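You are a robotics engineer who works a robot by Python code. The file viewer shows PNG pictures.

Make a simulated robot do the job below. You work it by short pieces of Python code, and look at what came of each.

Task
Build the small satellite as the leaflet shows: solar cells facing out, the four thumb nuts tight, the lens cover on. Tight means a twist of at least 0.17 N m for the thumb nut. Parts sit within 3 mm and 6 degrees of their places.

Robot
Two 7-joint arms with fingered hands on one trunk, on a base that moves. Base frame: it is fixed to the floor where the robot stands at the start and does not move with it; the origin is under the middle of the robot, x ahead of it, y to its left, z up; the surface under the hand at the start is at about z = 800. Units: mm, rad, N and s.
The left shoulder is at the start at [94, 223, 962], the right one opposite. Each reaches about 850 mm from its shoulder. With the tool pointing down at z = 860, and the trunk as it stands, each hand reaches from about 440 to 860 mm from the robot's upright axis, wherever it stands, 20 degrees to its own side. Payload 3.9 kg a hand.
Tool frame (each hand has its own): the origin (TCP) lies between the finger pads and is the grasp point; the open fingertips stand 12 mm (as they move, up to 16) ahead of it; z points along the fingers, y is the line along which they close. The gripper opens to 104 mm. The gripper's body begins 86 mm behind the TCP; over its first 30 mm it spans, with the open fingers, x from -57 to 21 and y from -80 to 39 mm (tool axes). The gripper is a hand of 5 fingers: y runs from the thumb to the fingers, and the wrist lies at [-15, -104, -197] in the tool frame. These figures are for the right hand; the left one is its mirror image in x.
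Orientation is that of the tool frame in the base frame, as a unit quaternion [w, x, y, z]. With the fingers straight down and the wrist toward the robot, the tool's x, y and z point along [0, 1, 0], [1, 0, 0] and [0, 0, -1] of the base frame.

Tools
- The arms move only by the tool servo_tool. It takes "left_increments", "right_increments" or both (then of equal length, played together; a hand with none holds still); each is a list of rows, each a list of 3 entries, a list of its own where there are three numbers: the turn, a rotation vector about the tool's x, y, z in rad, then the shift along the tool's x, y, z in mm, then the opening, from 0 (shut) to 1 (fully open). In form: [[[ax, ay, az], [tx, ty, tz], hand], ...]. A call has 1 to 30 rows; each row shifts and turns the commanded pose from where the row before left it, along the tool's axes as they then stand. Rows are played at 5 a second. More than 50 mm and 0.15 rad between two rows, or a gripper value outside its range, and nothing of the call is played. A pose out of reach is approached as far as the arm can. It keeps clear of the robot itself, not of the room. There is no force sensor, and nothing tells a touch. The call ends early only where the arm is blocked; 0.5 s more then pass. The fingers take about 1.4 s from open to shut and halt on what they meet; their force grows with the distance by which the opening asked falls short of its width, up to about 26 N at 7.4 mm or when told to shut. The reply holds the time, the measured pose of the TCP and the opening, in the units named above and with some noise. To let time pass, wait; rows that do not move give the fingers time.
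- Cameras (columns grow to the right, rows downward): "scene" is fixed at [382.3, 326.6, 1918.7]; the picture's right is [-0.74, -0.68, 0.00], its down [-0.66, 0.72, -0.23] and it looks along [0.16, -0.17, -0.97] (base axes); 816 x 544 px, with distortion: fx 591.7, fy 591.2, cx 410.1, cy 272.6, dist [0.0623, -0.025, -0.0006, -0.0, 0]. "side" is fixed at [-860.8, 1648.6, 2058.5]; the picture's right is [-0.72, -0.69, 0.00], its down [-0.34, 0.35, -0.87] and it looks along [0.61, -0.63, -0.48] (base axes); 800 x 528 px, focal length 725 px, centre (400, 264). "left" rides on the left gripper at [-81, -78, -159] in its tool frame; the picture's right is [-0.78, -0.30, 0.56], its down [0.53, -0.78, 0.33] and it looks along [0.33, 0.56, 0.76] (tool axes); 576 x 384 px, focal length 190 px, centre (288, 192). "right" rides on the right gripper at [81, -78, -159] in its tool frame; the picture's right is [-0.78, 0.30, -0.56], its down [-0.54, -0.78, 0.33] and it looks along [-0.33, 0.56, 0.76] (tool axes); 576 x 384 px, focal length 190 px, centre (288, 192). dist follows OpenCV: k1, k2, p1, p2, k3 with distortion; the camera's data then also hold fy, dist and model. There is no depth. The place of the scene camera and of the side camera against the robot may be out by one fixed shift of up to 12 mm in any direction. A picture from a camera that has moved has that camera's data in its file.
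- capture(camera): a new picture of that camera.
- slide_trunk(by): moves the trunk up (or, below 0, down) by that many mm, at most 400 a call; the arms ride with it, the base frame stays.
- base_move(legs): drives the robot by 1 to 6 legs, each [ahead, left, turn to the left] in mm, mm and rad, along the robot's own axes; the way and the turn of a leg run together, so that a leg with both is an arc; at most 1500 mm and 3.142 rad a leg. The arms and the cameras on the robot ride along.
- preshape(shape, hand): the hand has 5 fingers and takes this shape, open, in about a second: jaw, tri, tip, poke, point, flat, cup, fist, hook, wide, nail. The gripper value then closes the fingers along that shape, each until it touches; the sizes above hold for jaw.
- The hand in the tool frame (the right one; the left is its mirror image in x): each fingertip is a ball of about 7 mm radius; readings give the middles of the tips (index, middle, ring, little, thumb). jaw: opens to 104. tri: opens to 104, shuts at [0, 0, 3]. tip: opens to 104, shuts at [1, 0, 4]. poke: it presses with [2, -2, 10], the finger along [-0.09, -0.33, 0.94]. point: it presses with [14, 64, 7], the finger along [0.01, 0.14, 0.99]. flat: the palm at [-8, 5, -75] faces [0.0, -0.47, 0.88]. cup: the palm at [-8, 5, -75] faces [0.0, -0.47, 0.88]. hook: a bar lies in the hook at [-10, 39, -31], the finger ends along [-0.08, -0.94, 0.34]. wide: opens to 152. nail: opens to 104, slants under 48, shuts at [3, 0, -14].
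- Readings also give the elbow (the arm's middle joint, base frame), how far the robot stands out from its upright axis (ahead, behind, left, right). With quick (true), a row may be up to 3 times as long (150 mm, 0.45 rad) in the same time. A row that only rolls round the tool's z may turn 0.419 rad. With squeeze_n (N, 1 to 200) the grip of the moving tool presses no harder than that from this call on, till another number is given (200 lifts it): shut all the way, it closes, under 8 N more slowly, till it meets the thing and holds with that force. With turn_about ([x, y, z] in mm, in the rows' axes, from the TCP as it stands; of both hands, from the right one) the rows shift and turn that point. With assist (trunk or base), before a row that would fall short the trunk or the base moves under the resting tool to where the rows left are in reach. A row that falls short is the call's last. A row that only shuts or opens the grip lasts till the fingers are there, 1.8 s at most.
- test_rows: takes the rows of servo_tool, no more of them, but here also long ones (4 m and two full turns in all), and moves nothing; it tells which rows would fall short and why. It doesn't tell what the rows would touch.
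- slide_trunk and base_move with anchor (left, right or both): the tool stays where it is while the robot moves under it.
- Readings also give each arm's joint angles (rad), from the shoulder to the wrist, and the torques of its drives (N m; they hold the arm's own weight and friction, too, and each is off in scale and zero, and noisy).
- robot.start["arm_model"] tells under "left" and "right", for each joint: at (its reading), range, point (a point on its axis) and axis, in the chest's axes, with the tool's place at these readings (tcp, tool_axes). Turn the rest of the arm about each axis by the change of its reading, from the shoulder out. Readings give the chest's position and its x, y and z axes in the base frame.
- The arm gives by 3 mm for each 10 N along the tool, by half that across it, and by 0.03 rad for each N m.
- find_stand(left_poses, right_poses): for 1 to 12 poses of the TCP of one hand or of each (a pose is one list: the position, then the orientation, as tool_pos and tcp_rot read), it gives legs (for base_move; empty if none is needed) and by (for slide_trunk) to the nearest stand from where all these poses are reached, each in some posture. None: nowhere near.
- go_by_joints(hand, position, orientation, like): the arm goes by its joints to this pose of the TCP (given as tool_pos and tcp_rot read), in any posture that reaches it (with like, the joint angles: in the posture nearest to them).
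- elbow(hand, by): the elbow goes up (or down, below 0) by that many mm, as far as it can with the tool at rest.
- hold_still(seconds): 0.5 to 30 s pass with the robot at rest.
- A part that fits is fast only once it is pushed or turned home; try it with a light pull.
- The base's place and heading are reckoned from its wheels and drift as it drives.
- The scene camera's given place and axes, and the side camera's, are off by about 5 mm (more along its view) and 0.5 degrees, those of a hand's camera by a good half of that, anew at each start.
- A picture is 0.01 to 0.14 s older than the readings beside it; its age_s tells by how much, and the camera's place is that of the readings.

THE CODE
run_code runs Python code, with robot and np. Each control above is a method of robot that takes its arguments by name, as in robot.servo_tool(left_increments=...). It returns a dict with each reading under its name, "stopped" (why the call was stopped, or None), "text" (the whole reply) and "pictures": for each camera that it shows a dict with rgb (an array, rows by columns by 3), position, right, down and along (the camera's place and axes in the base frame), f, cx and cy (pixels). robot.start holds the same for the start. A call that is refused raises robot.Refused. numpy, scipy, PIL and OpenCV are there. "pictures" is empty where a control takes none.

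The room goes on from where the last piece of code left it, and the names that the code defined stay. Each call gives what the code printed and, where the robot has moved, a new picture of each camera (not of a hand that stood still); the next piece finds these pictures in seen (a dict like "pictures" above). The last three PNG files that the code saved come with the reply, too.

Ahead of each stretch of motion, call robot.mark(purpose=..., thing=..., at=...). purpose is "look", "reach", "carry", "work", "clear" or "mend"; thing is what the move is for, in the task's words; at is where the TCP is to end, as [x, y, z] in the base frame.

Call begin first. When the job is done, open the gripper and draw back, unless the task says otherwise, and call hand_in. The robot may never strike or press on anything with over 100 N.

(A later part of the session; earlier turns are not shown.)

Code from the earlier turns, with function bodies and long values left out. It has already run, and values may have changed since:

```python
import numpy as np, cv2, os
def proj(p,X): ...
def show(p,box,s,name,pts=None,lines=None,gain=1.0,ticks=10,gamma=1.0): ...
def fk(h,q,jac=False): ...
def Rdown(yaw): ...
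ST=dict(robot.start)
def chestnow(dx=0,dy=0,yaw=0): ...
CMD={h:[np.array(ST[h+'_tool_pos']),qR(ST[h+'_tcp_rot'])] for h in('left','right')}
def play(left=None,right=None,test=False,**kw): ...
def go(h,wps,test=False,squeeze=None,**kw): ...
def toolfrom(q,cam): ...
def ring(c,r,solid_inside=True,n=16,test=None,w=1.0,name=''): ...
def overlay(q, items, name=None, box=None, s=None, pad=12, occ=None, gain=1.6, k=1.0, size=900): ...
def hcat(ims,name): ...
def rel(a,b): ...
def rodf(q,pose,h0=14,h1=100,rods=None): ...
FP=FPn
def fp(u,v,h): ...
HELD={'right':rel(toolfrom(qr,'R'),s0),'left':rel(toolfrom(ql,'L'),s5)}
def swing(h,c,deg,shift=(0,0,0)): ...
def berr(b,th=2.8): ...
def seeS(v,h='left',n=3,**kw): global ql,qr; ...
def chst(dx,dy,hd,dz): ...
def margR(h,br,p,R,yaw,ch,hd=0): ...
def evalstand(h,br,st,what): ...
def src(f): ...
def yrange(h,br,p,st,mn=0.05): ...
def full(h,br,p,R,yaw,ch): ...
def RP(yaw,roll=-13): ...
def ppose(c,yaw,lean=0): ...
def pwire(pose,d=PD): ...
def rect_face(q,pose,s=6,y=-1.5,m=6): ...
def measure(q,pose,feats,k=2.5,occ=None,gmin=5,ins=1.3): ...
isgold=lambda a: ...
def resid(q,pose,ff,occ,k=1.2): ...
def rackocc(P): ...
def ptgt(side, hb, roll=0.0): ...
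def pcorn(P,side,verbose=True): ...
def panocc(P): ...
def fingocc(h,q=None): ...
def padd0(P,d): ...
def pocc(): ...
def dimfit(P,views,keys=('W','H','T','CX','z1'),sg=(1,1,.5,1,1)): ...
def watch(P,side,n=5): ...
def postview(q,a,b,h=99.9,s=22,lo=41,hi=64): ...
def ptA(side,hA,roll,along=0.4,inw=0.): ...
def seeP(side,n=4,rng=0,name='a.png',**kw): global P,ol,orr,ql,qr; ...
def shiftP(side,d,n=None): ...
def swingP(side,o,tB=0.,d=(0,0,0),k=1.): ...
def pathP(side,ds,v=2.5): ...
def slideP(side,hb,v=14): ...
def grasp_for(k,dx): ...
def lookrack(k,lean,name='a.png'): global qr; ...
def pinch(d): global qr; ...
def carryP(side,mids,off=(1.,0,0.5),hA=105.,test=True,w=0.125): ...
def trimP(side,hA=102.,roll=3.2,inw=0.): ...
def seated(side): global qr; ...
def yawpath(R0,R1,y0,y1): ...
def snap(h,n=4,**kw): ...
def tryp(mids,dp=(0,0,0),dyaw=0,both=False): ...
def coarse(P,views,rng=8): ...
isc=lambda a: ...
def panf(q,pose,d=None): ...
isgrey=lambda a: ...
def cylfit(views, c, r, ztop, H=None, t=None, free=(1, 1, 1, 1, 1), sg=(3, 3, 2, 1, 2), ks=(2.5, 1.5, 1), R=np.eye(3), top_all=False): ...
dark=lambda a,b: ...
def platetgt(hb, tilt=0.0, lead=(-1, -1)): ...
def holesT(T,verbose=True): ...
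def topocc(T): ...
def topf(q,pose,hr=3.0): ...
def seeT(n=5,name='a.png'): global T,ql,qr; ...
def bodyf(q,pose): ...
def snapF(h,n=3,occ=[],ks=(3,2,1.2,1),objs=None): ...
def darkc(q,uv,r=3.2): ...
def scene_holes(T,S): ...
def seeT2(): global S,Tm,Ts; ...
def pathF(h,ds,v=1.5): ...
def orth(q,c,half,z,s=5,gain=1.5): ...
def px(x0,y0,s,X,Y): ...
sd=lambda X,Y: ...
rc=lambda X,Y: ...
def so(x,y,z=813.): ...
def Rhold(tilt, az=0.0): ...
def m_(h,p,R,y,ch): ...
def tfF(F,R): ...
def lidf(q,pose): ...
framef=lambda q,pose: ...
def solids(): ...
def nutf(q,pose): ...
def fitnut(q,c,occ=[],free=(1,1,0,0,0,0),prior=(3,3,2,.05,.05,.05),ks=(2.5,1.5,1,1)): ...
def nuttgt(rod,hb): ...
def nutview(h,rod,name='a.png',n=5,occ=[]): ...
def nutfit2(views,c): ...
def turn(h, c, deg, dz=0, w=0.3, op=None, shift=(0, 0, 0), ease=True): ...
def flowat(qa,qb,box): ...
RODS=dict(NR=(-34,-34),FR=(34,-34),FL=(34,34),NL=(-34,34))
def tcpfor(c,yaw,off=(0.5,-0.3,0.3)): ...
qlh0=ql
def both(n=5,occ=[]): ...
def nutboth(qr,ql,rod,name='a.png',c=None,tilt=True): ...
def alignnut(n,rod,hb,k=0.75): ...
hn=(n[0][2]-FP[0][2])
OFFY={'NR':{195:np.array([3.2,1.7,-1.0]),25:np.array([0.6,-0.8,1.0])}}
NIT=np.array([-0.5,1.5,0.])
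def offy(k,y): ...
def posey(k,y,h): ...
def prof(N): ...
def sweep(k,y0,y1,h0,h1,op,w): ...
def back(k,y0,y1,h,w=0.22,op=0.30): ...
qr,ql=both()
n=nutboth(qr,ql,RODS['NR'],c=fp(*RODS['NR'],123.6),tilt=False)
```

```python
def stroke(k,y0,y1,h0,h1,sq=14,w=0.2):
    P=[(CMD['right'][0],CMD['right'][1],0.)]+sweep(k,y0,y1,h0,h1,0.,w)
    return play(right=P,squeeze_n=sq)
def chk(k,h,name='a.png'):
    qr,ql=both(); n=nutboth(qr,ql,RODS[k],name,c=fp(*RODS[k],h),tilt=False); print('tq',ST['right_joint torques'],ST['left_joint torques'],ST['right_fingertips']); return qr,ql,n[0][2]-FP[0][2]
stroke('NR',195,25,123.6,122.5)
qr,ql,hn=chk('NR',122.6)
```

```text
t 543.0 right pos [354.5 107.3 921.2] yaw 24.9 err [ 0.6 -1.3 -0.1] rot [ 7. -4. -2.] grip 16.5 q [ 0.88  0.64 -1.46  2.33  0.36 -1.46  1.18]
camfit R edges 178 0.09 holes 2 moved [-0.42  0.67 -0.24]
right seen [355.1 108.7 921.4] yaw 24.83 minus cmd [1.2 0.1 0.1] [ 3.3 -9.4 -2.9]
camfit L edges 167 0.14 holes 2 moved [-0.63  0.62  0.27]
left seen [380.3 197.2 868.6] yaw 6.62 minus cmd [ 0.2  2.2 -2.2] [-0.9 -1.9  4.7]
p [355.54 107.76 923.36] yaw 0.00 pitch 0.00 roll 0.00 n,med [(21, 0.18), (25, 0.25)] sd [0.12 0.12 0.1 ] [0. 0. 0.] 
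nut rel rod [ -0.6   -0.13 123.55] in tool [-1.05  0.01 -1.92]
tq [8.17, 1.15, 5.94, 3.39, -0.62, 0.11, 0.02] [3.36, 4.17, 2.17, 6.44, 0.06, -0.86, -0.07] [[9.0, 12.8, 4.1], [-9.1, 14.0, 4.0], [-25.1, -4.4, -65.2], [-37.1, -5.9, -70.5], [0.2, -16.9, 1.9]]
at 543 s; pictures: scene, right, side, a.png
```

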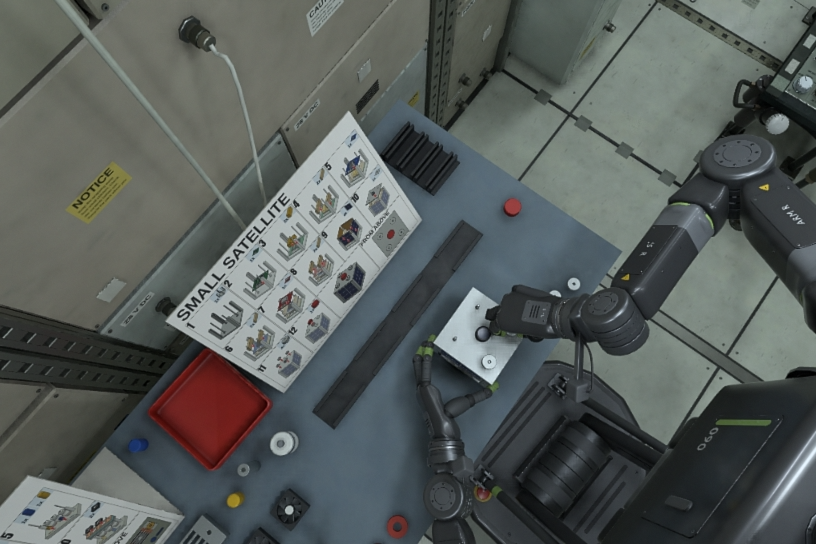

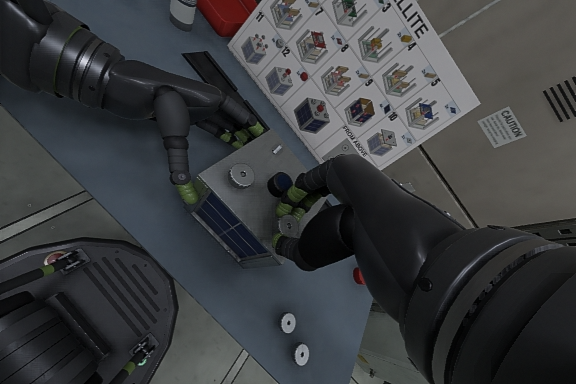

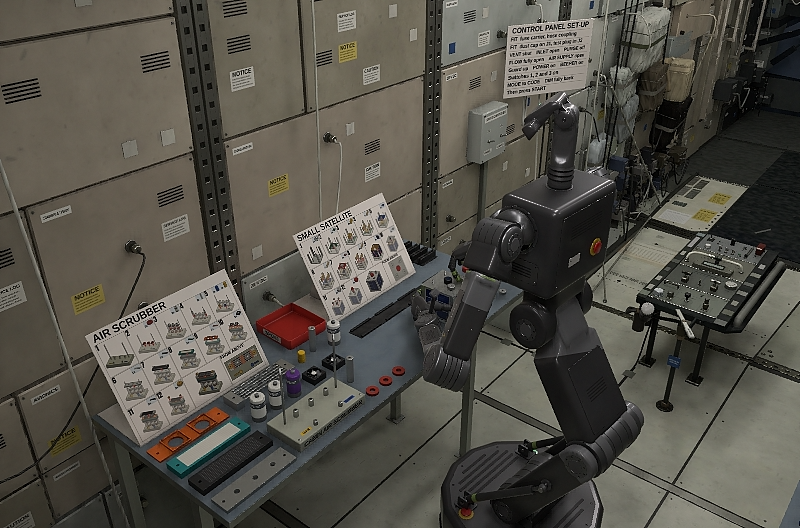

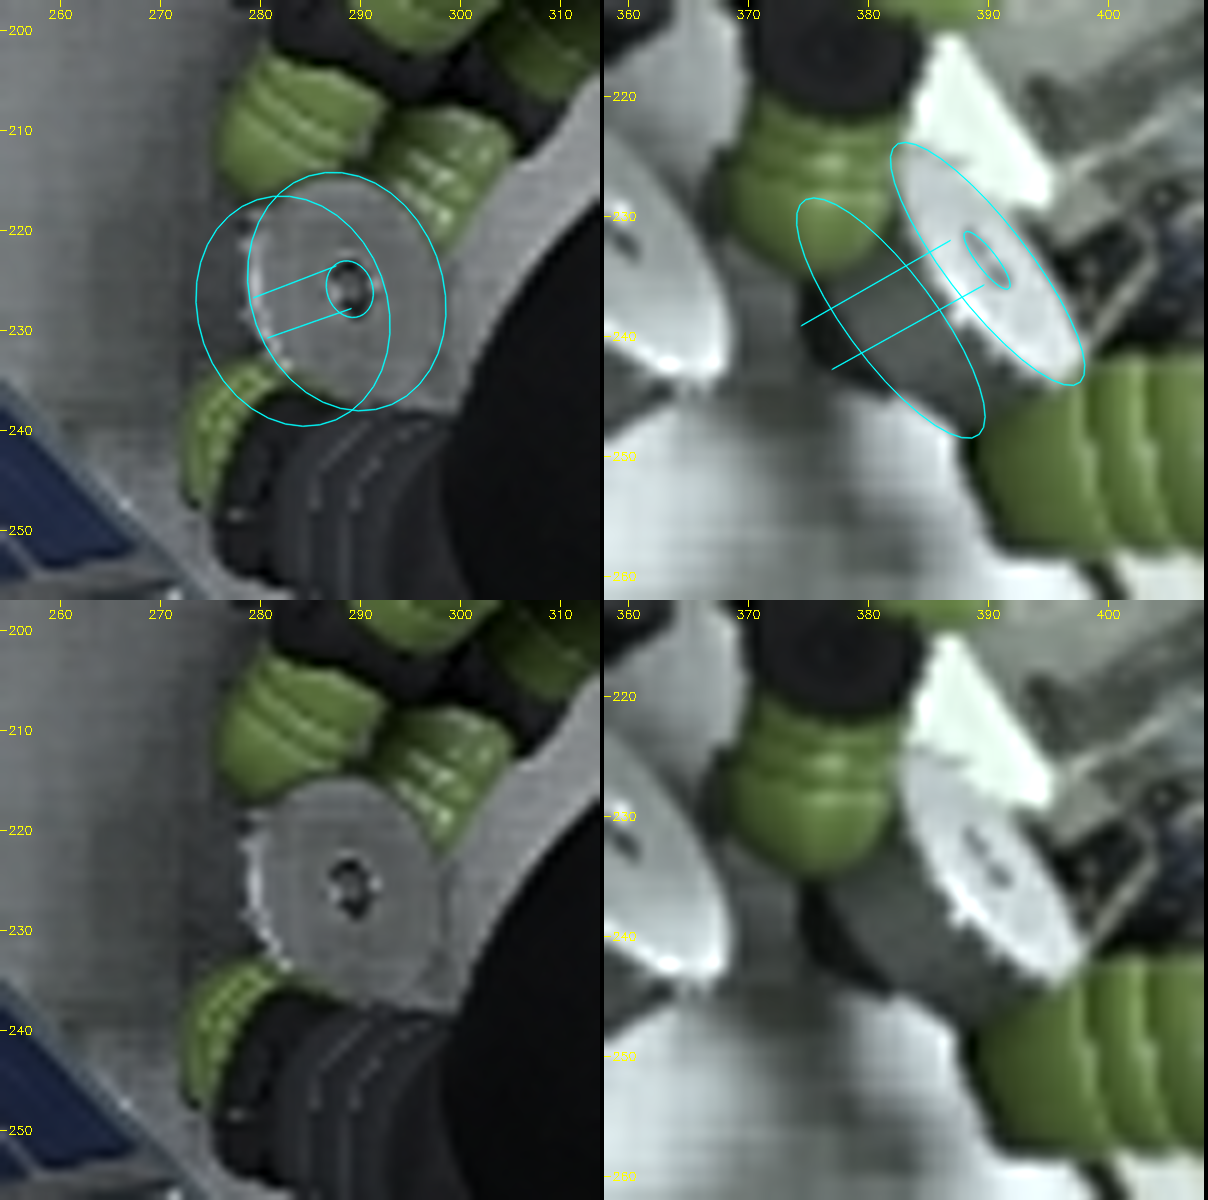

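```python
SNAP=[('NR2',qr,ql,dict(ST))]
ql=snapF('left',12,fingocc('right',qr))
def rings(k,h): return [(fp(*RODS[k],h),np.eye(3)),[ring((0,0,0),12,True,36),ring((0,0,-10),12,True,36),ring((0,0,-13.75),7,True,36)]]
u=proj(ql,fp(*RODS['NL'],114))[0]; b=np.r_[u-22,u+22].astype(int)
hcat([overlay(ql,[rings('NL',123.55),(FP,rodf(ql,FP,106,122,[RODS['NL']]))],None,box=b,s=18,k=0),show(ql,b,18,None,gain=1.8)],'a.png')
show(qlh0,(30,20,330,170),5,'b.png',gain=1.3)
show(qr,(215,20,345,150),8,'c.png',gain=1.8);
```

```text
camfit L edges 166 0.15 holes 2 moved [-0.63  0.6   0.24]
left seen [380.3 197.2 868.6] yaw 6.62 minus cmd [ 0.2  2.2 -2.2] [-0.9 -2.   4.6]
at 543 s; pictures: a.png, b.png, c.png
```

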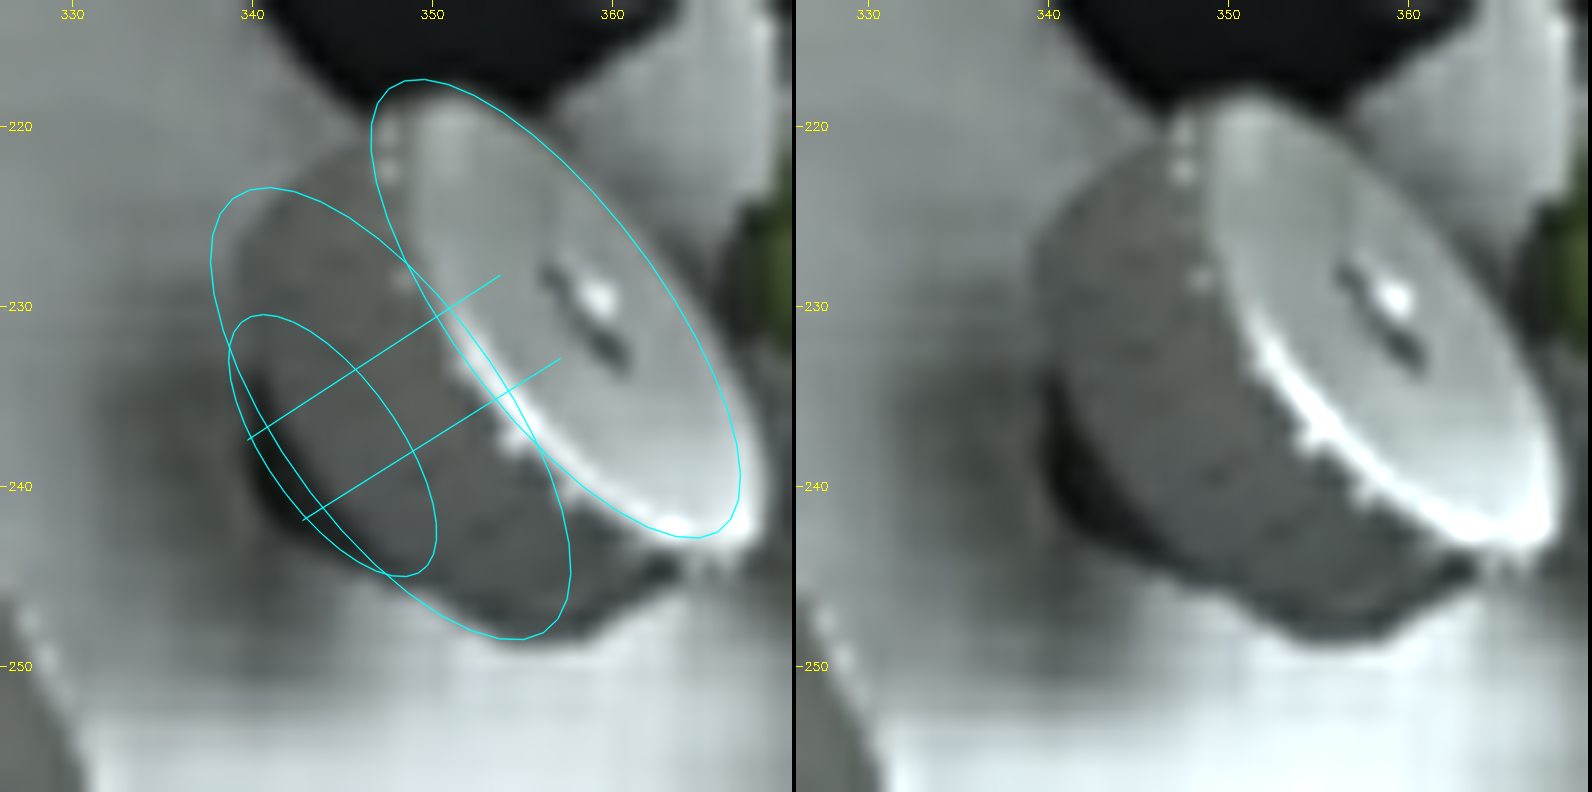

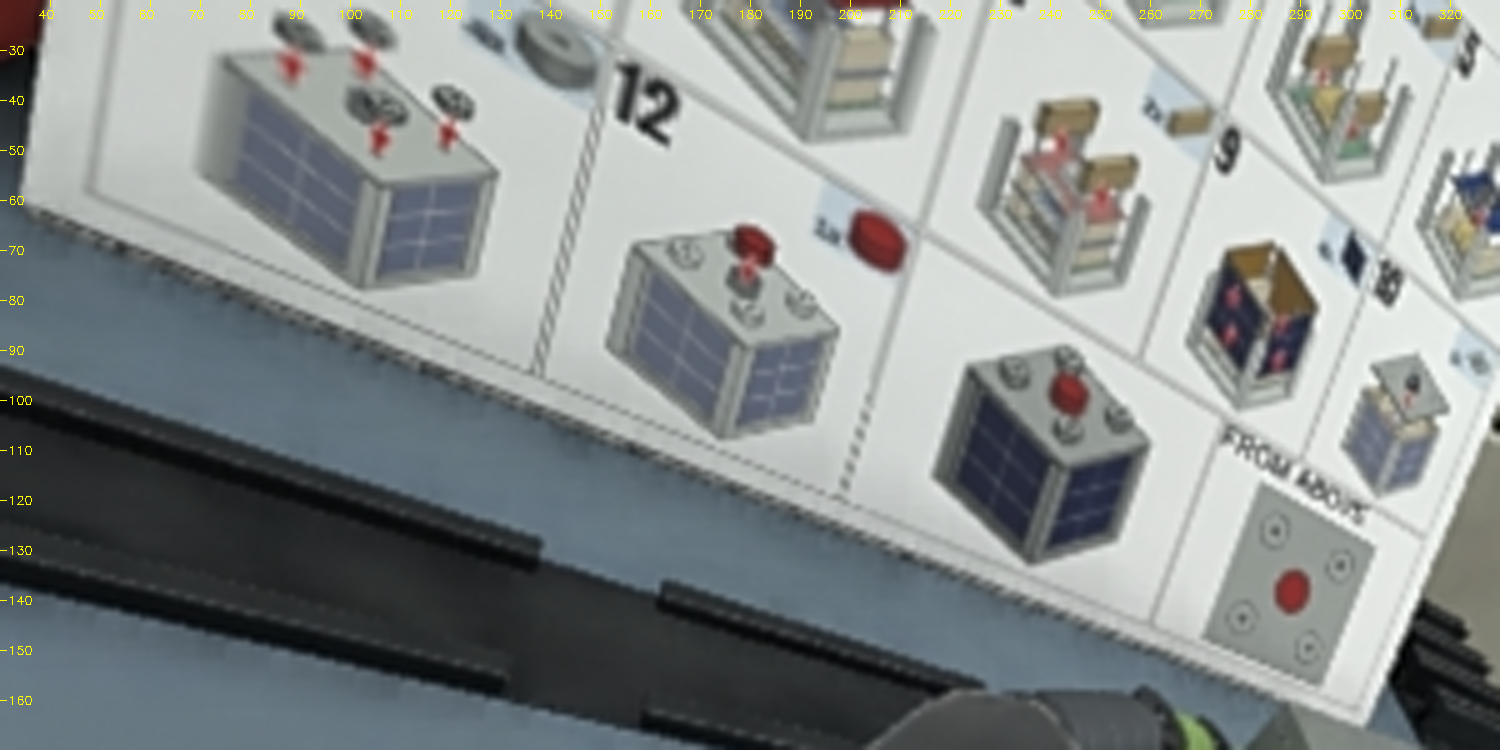

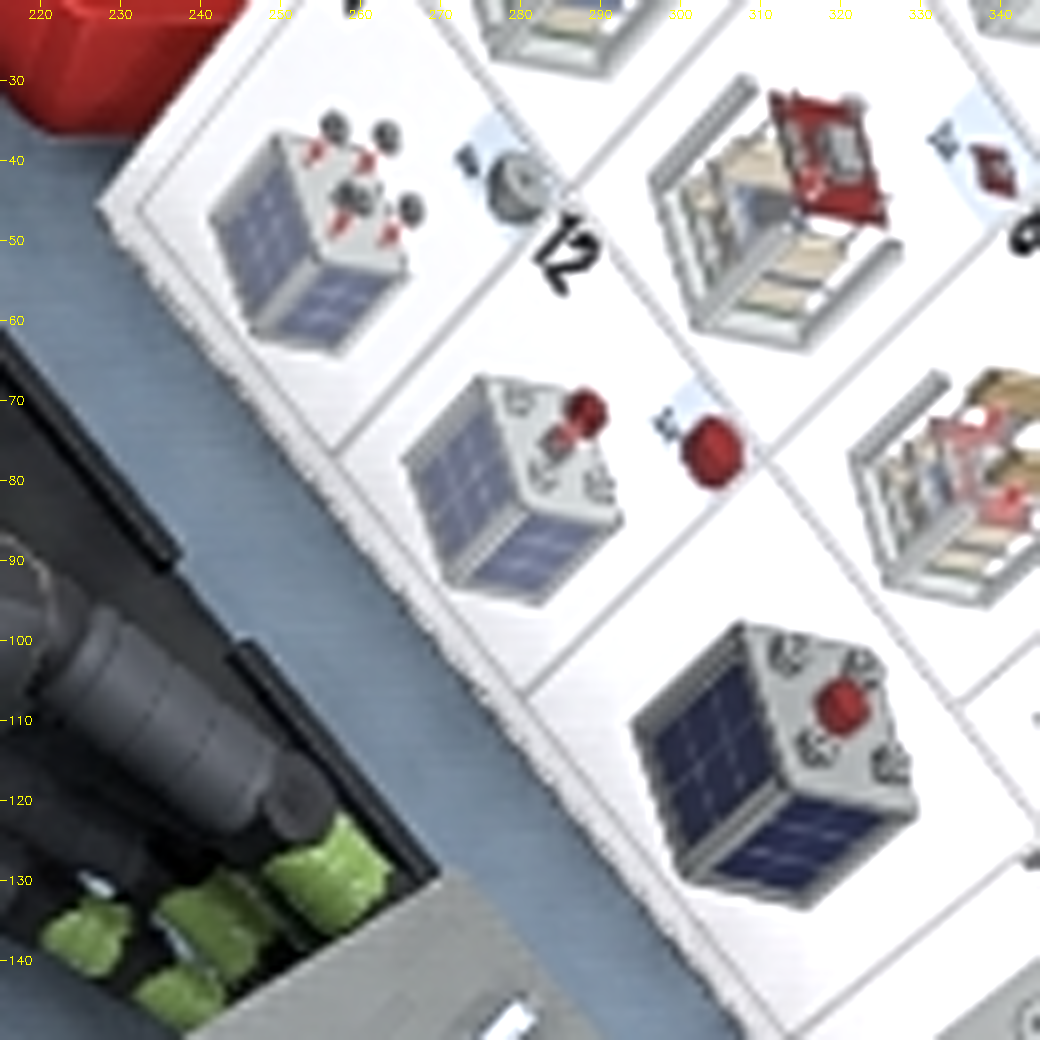

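```python
OFFY['NR']={195:np.array([3.5,1.3,-1.5]),25:np.array([0.9,-0.3,0.2])}
SNAP[-1]=('NR2',qr,ql,dict(ST))
back('NR',25,210,123.3)
qr,ql,hn=chk('NR',123.4,'b.png'); SNAP.append(('NR2b',qr,ql,dict(ST)))
stroke('NR',210,25,123.3,122.9)
qr,ql,hn=chk('NR',123.2); SNAP.append(('NR3',qr,ql,dict(ST)))
for nm,b in dict(NRtop=(385,226,399,246),NLtop=(350,220,367,246),NLbot=(335,222,356,250),lens=(335,192,365,220),rodFL=(308,170,328,190),edge=(322,240,345,275)).items(): print(nm,flowat(SNAP[0][2],ql,b))
hcat([show(s[2],(335,205,405,255),11,None,gain=1.6) for s in (SNAP[0],SNAP[2])],'c.png')
```

```text
t 548.1 right pos [355.1 104.8 922.1] yaw -150.0 err [ 0.9 -2.2 -2.5] rot [ 6. -1. -0.] grip 31.5 q [ 1.36  0.2  -1.74  1.55  1.85 -1.78 -2.27]
camfit R edges 238 0.1 holes 2 moved [0.51 0.81 0.39]
right seen [356.5 107.2 922.7] yaw -149.84 minus cmd [ 2.3  0.3 -1.9] [ 8.7 -3.6  2.7]
camfit L edges 150 0.15 holes 2 moved [-1.    0.23  0.67]
left seen [379.9 197.1 868.4] yaw 6.76 minus cmd [-0.2  2.1 -2.5] [ 1.1 -2.9  7.1]
p [356.18 106.96 923.17] yaw 0.00 pitch 0.00 roll 0.00 n,med [(46, 0.22), (45, 0.28)] sd [0.09 0.08 0.07] [0. 0. 0.] 
nut rel rod [ -0.04  -0.99 123.36] in tool [ 0.08  0.4  -0.48]
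tq [12.69, -1.37, 8.42, 1.55, 0.67, -0.3, 0.04] [3.35, 4.54, 3.32, 5.23, 0.1, -0.07, 0.0] [[9.8, 22.3, 3.9], [-9.4, 23.6, 4.1], [-24.9, -6.6, -55.3], [-36.6, -7.4, -63.2], [-0.1, -24.0, 3.7]]
t 552.8 right pos [355.5 106.8 922. ] yaw 25.1 err [ 1.9 -1.3 -0.5] rot [ 4. -5.  1.] grip 15.4 q [ 0.93  0.64 -1.5   2.33  0.37 -1.44  1.21]
camfit R edges 185 0.12 holes 2 moved [-1.24  1.55 -0.18]
right seen [355.1 107.  922.5] yaw 24.97 minus cmd [ 1.5 -1.  -0. ] [ 0.8 -9.5 -0.5]
camfit L edges 165 0.13 holes 2 moved [-0.97  0.58  0.78]
left seen [379.8 197.2 868.5] yaw 6.70 minus cmd [-0.3  2.2 -2.3] [ 1.7 -0.8  6.1]
p [355.09 107.63 923.11] yaw 0.00 pitch 0.00 roll 0.00 n,med [(18, 0.18), (23, 0.22)] sd [0.14 0.14 0.12] [0. 0. 0.] 
nut rel rod [ -1.06  -0.21 123.3 ] in tool [ 0.55  0.21 -0.64]
tq [7.35, 1.41, 6.26, 4.34, -0.48, 0.5, 0.13] [2.66, 4.37, 2.89, 5.71, 0.06, -0.44, -0.04] [[8.6, 13.8, 4.0], [-9.7, 12.1, 3.7], [-25.2, -3.7, -65.1], [-37.6, -5.9, -69.5], [0.4, -16.9, 3.1]]
NRtop (array([-0.08, -0.15], dtype=float32), 0.955)
NLtop (array([-0.19, -0.62], dtype=float32), 0.971)
NLbot (array([-0.19, -0.58], dtype=float32), 0.98)
lens (array([-0.01, -0.56], dtype=float32), 0.986)
rodFL (array([ 0.54, -0.46], dtype=float32), 0.744)
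edge (array([-0.4 , -0.65], dtype=float32), 0.985)
at 553 s; pictures: scene, side, b.png, a.png, c.png
```

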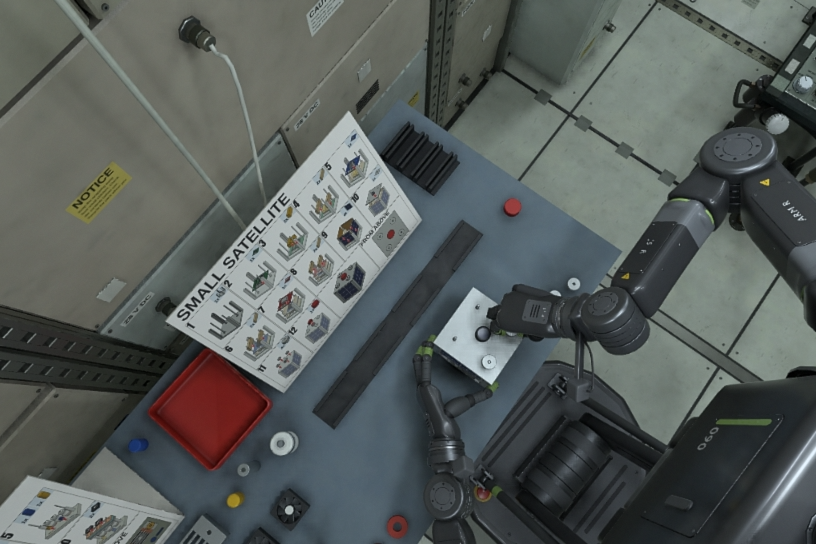

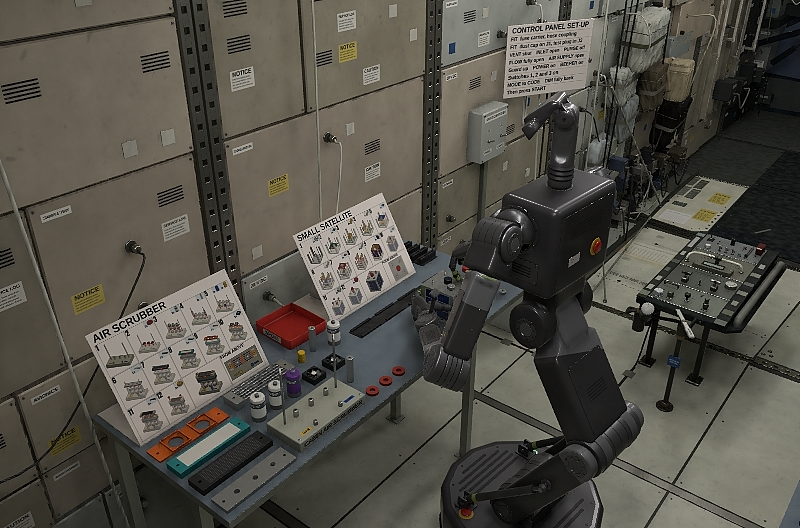

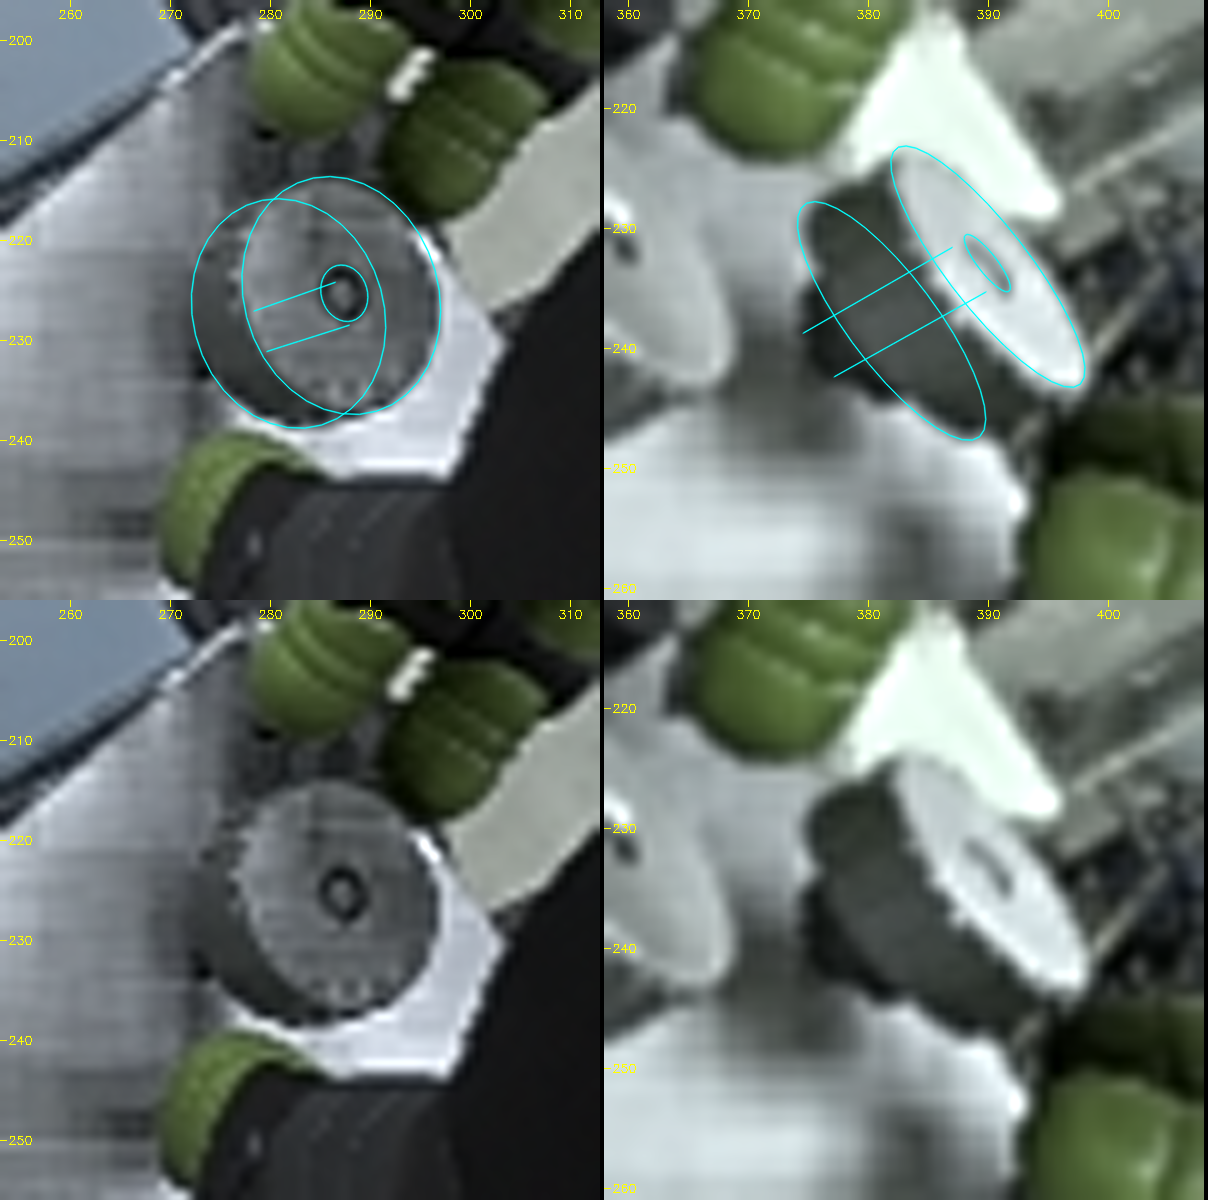

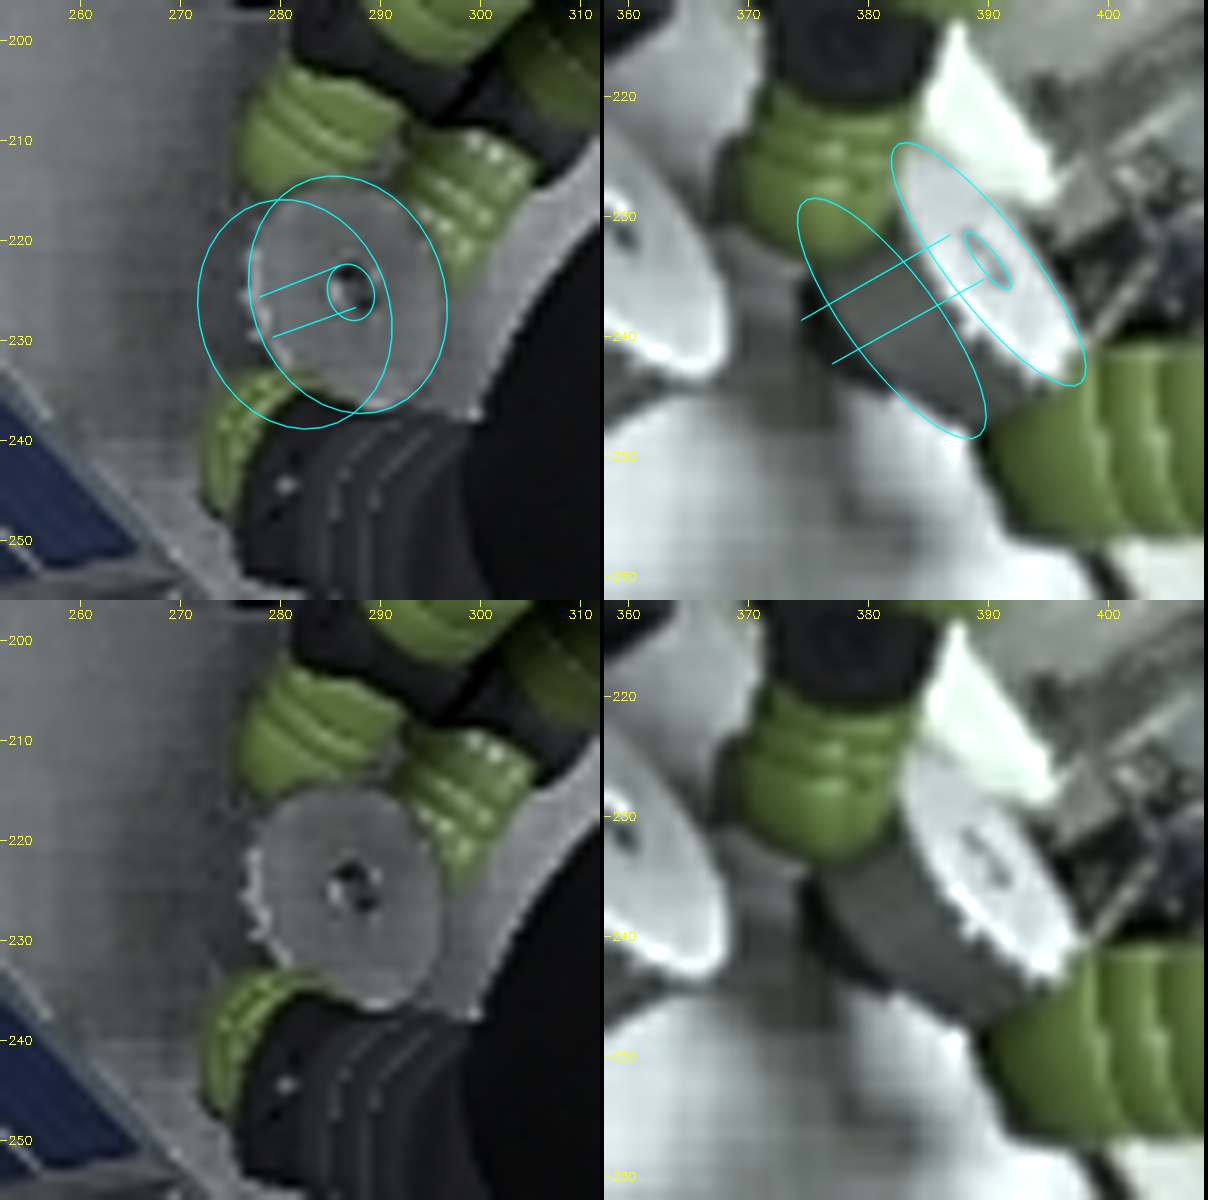

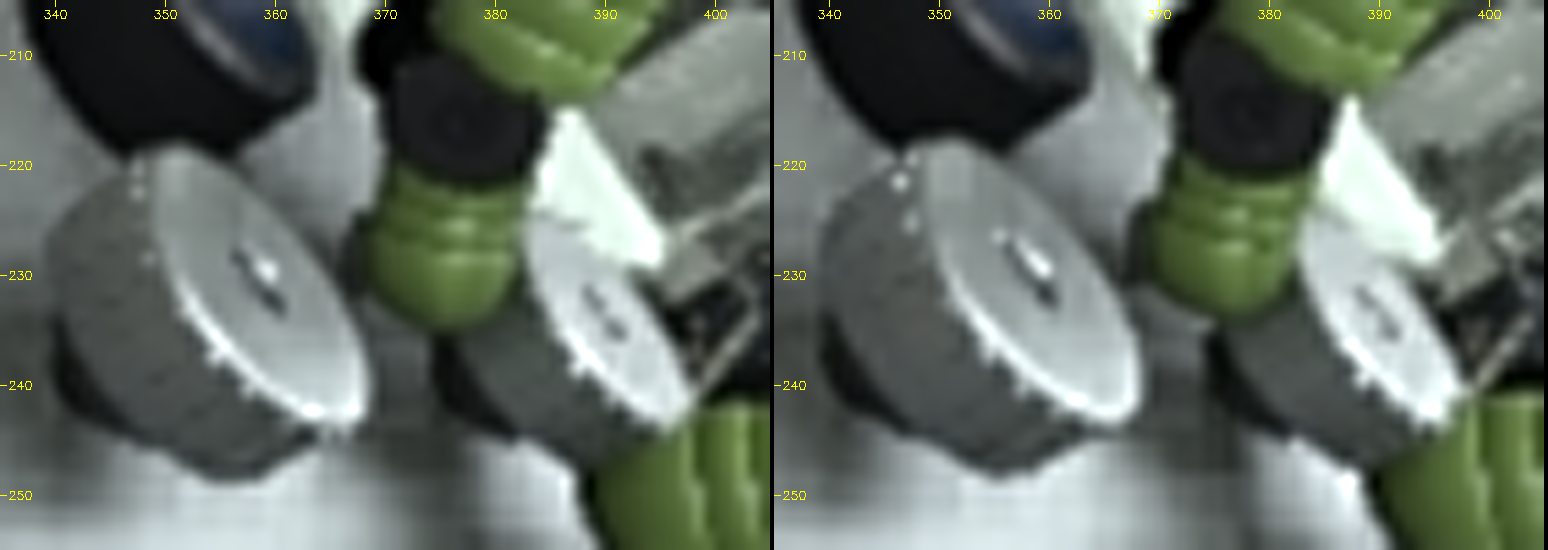

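```python
def jacw(h):
    q=np.array(ST[h+'_joint angles']); pp,RR,J,P=fk(h,q,True); cR=chestnow()[1]; return np.vstack([cR@J[:3]/1000,cR@J[3:]])
print(jacw('right')[:,4:].round(3))
def more(k,y0,y1,h,sq=14,w=0.12): return play(right=sweep(k,y0,y1,h,h,0.,w),squeeze_n=sq)
more('NR',25,8,122.9)
qr,ql,hn=chk('NR',123.2); SNAP.append(('NR3c',qr,ql,dict(ST)))
hcat([np.vstack([show(s[2],(375,220,405,250),18,None,gain=1.3),show(s[1],(272,210,302,240),18,None,gain=1.8)]) for s in (SNAP[0],SNAP[2],SNAP[3])],'c.png')
```

```text
[[-0.201 -0.032 -0.004]
 [-0.004  0.212  0.037]
 [-0.093  0.049  0.009]
 [-0.072  0.822  0.552]
 [ 0.991 -0.005  0.259]
 [ 0.112  0.57  -0.793]]
t 554.1 right pos [355.3 106.9 921.9] yaw 8.0 err [ 1.6 -1.6 -0.6] rot [ 2. -4.  0.] grip 15.4 q [ 0.86  0.53 -1.47  2.32  0.28 -1.72  1.44]
camfit R edges 201 0.13 holes 2 moved [-1.46  0.13 -0.07]
right seen [354.9 107.2 922.3] yaw 8.26 minus cmd [ 1.3 -1.4 -0.3] [  1.1 -10.7   4.5]
camfit L edges 168 0.12 holes 2 moved [-0.86  0.64  0.91]
left seen [379.8 197.4 868.5] yaw 6.67 minus cmd [-0.3  2.4 -2.3] [ 1.7 -0.7  5.6]
p [355.19 107.62 923.01] yaw 0.00 pitch 0.00 roll 0.00 n,med [(21, 0.17), (22, 0.25)] sd [0.13 0.15 0.13] [0. 0. 0.] 
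nut rel rod [ -0.96  -0.22 123.19] in tool [ 0.43  0.35 -0.74]
tq [7.46, 0.07, 5.93, 4.35, -0.26, 0.28, 0.09] [3.37, 3.61, 2.75, 5.59, 0.07, -0.45, -0.03] [[8.6, 13.8, 4.0], [-9.7, 12.1, 3.7], [-25.2, -3.7, -65.1], [-37.6, -5.9, -69.5], [-1.5, -17.0, 3.5]]
at 554 s; pictures: scene, right, side, a.png, c.png
```

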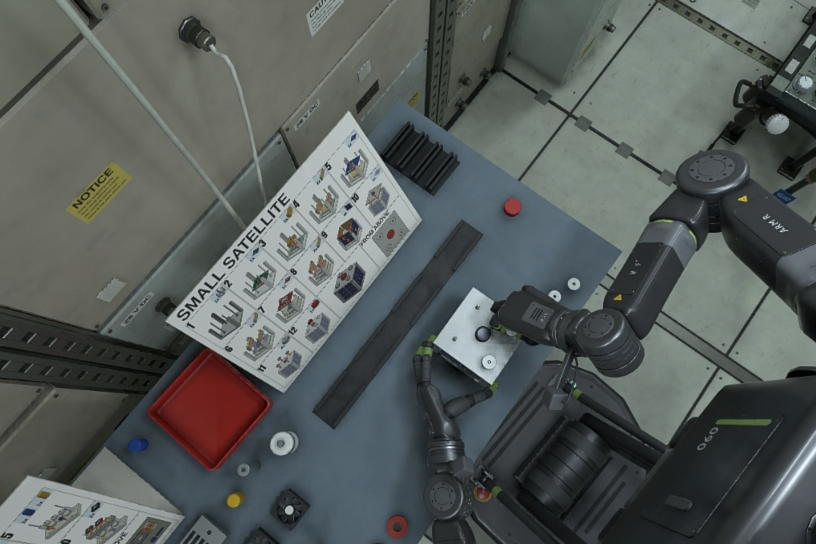

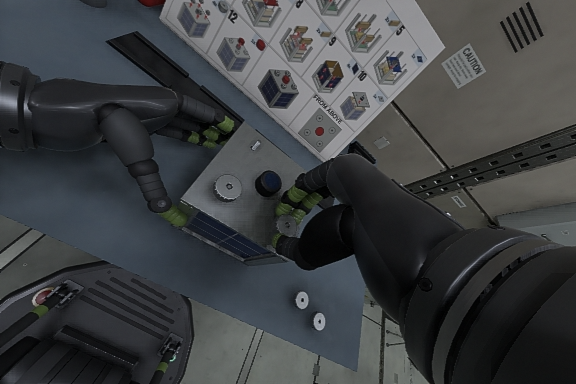

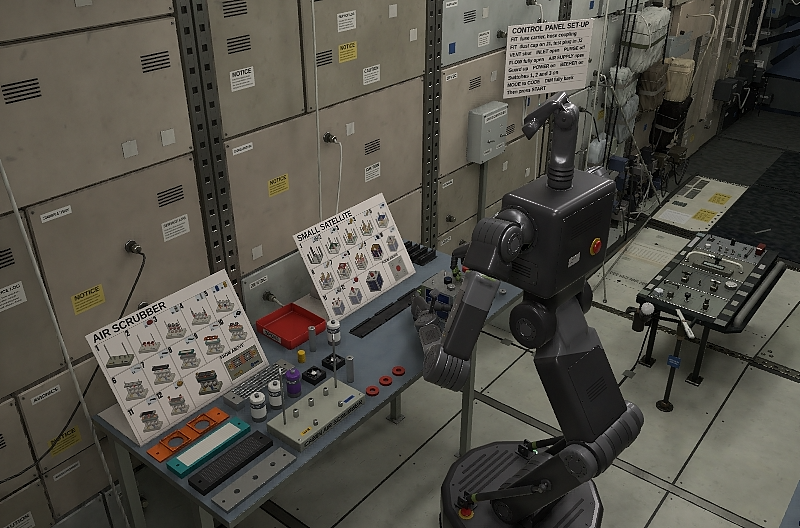

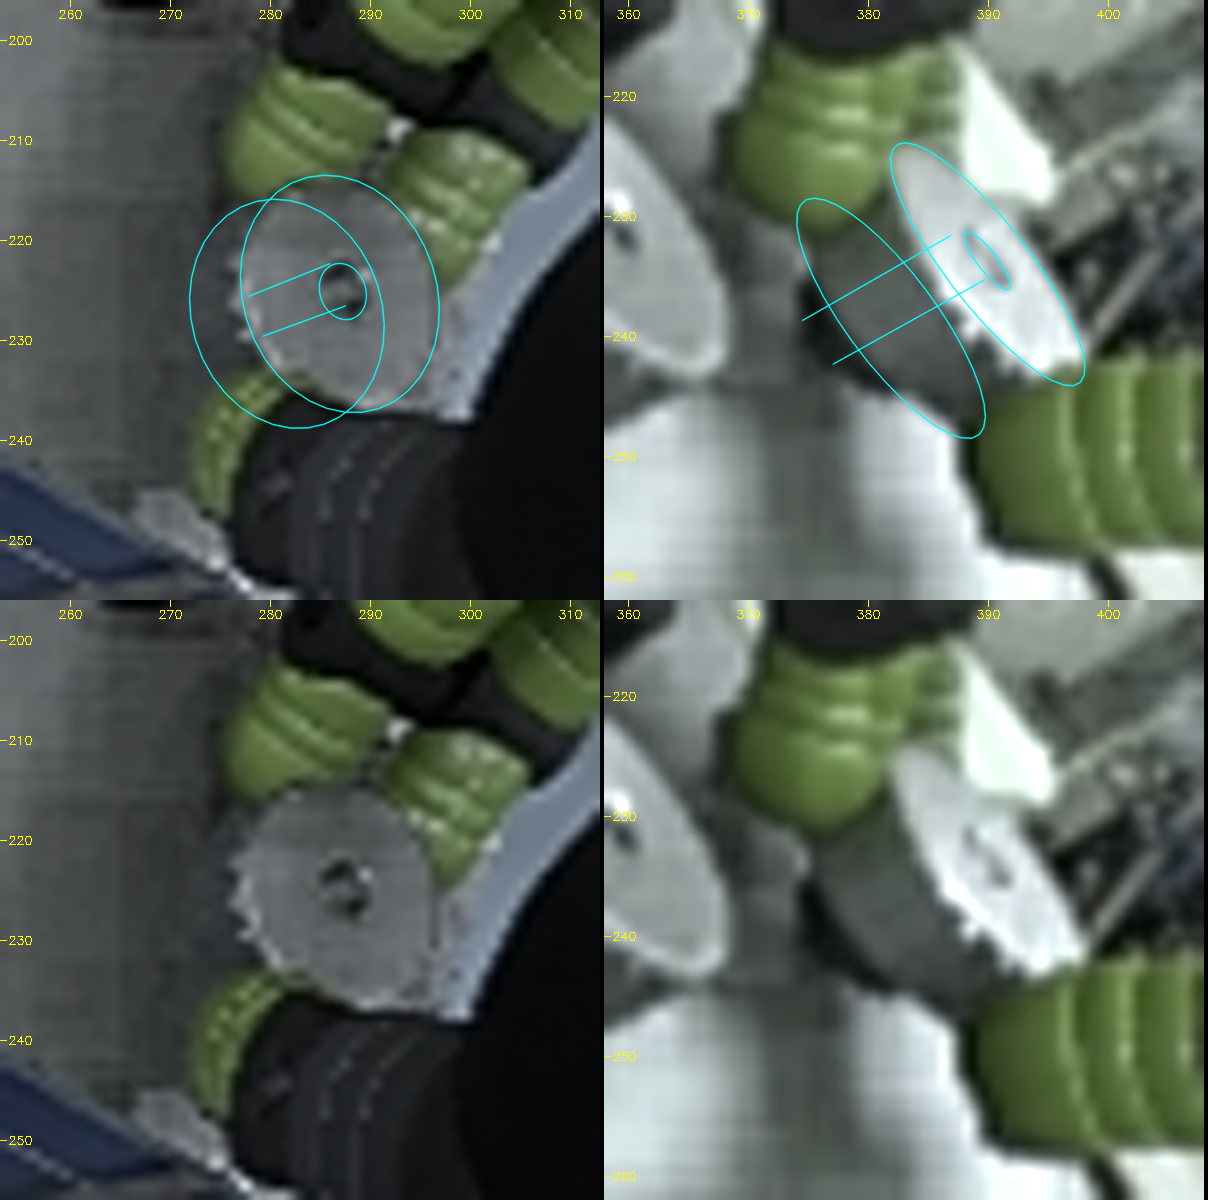

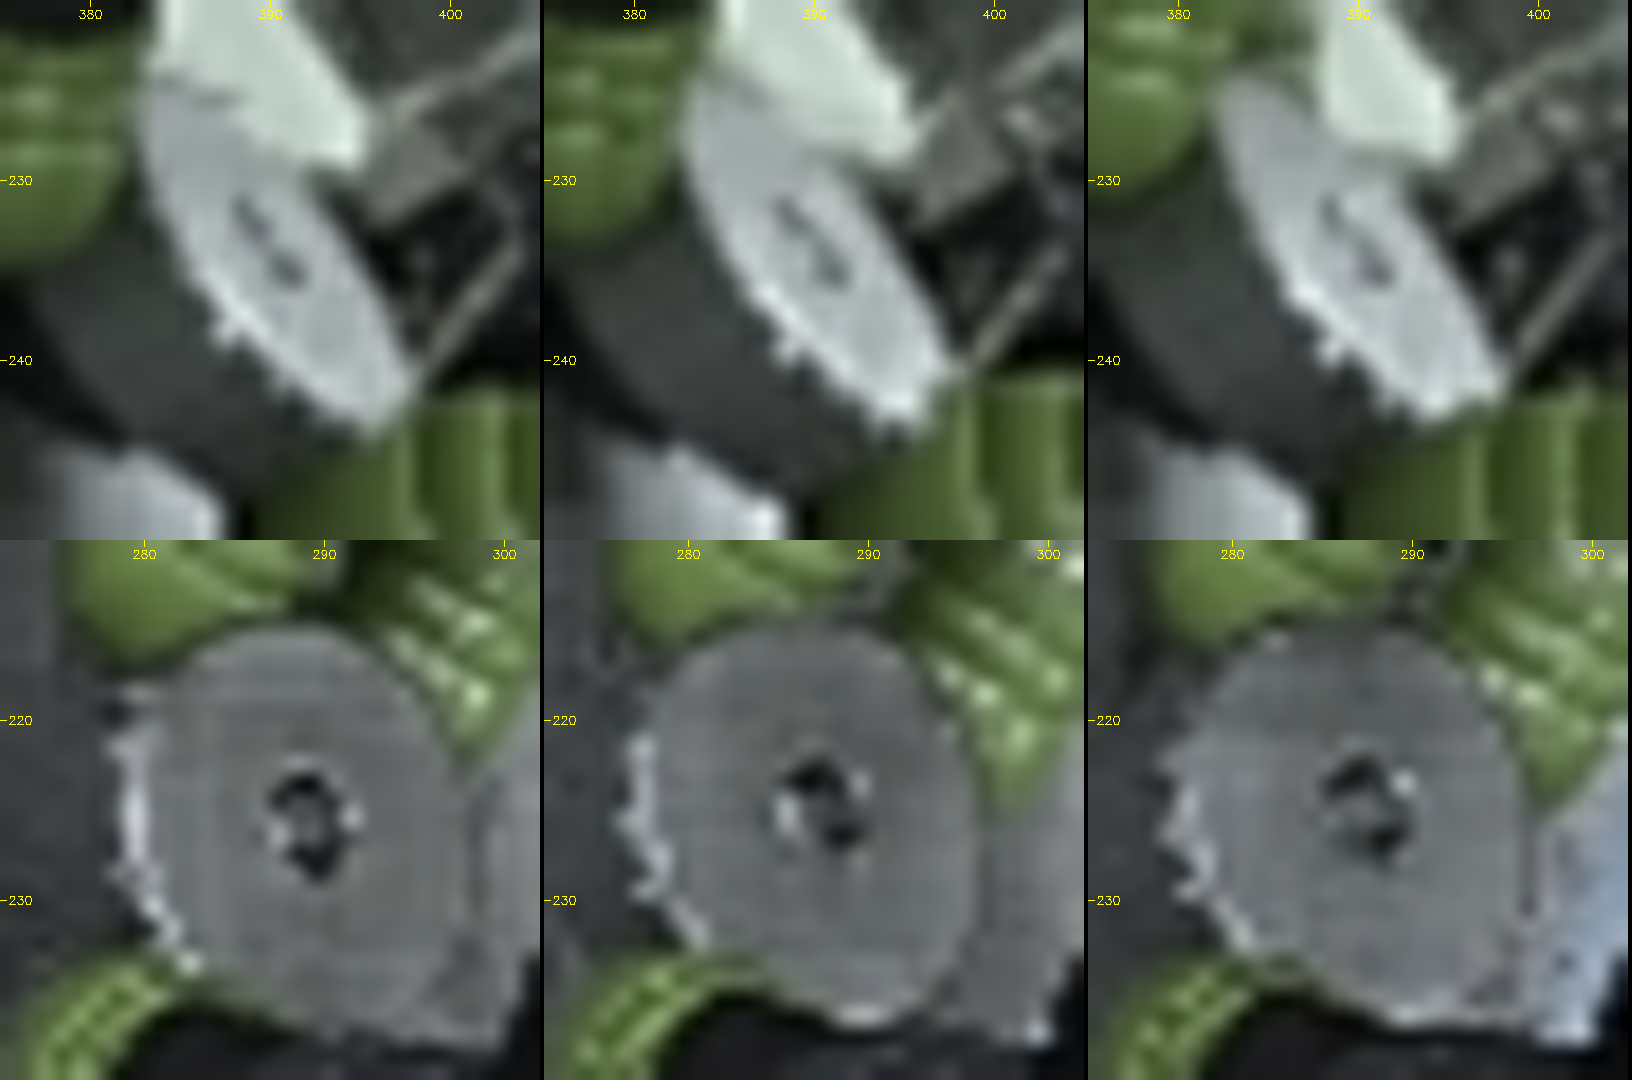

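```python
go('right',[(CMD['right'][0]+[0,0,3.5],None,None,1.5)])
qr,ql,hn=chk('NR',124); SNAP.append(('NRpull',qr,ql,dict(ST)))
for nm,b in dict(NRtop=(385,226,399,246),NLtop=(350,220,367,246),lens=(335,192,365,220),edge=(322,240,345,275),fing=(368,215,382,232),table=(355,285,400,310)).items(): print(nm,flowat(SNAP[-2][2],ql,b))
hcat([show(s[2],(335,205,405,255),11,None,gain=1.6) for s in (SNAP[-2],SNAP[-1])],'c.png')
```

```text
t 554.9 right pos [355.3 104.8 921.3] yaw 8.0 err [ 1.6 -3.7 -4.7] rot [ 0. -3.  0.] grip 15.2 q [ 0.88  0.52 -1.48  2.32  0.29 -1.72  1.45]
camfit R edges 195 0.13 holes 2 moved [-1.09  1.2  -0.97]
right seen [354.9 107.1 922.8] yaw 8.05 minus cmd [ 1.2 -1.4 -3.2] [-1.7 -5.8  0.9]
camfit L edges 165 0.14 holes 2 moved [-0.87  0.65  1.07]
left seen [379.9 197.5 868.5] yaw 6.67 minus cmd [-0.2  2.5 -2.3] [ 1.6 -0.1  5.6]
p [354.97 107.76 923.23] yaw 0.00 pitch 0.00 roll 0.00 n,med [(20, 0.16), (20, 0.24)] sd [0.15 0.13 0.13] [0. 0. 0.] 
nut rel rod [ -1.17  -0.06 123.41] in tool [ 0.61  0.15 -0.44]
tq [9.34, -0.34, 8.57, 6.35, -1.01, 0.29, 0.09] [3.51, 4.54, 2.56, 6.0, 0.11, -0.27, -0.01] [[8.6, 13.8, 4.0], [-9.7, 12.1, 3.7], [-25.2, -3.7, -65.1], [-37.6, -5.9, -69.5], [-1.5, -17.0, 3.5]]
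NRtop (array([0.1 , 0.06], dtype=float32), 0.99)
NLtop (array([0.06, 0.01], dtype=float32), 0.969)
lens (array([0.09, 0.04], dtype=float32), 0.993)
edge (array([ 0.09, -0.04], dtype=float32), 0.99)
fing (array([ 0.37, -0.18], dtype=float32), 0.93)
table (array([0.09, 0.04], dtype=float32), 0.998)
at 555 s; pictures: scene, side, a.png, c.png
```

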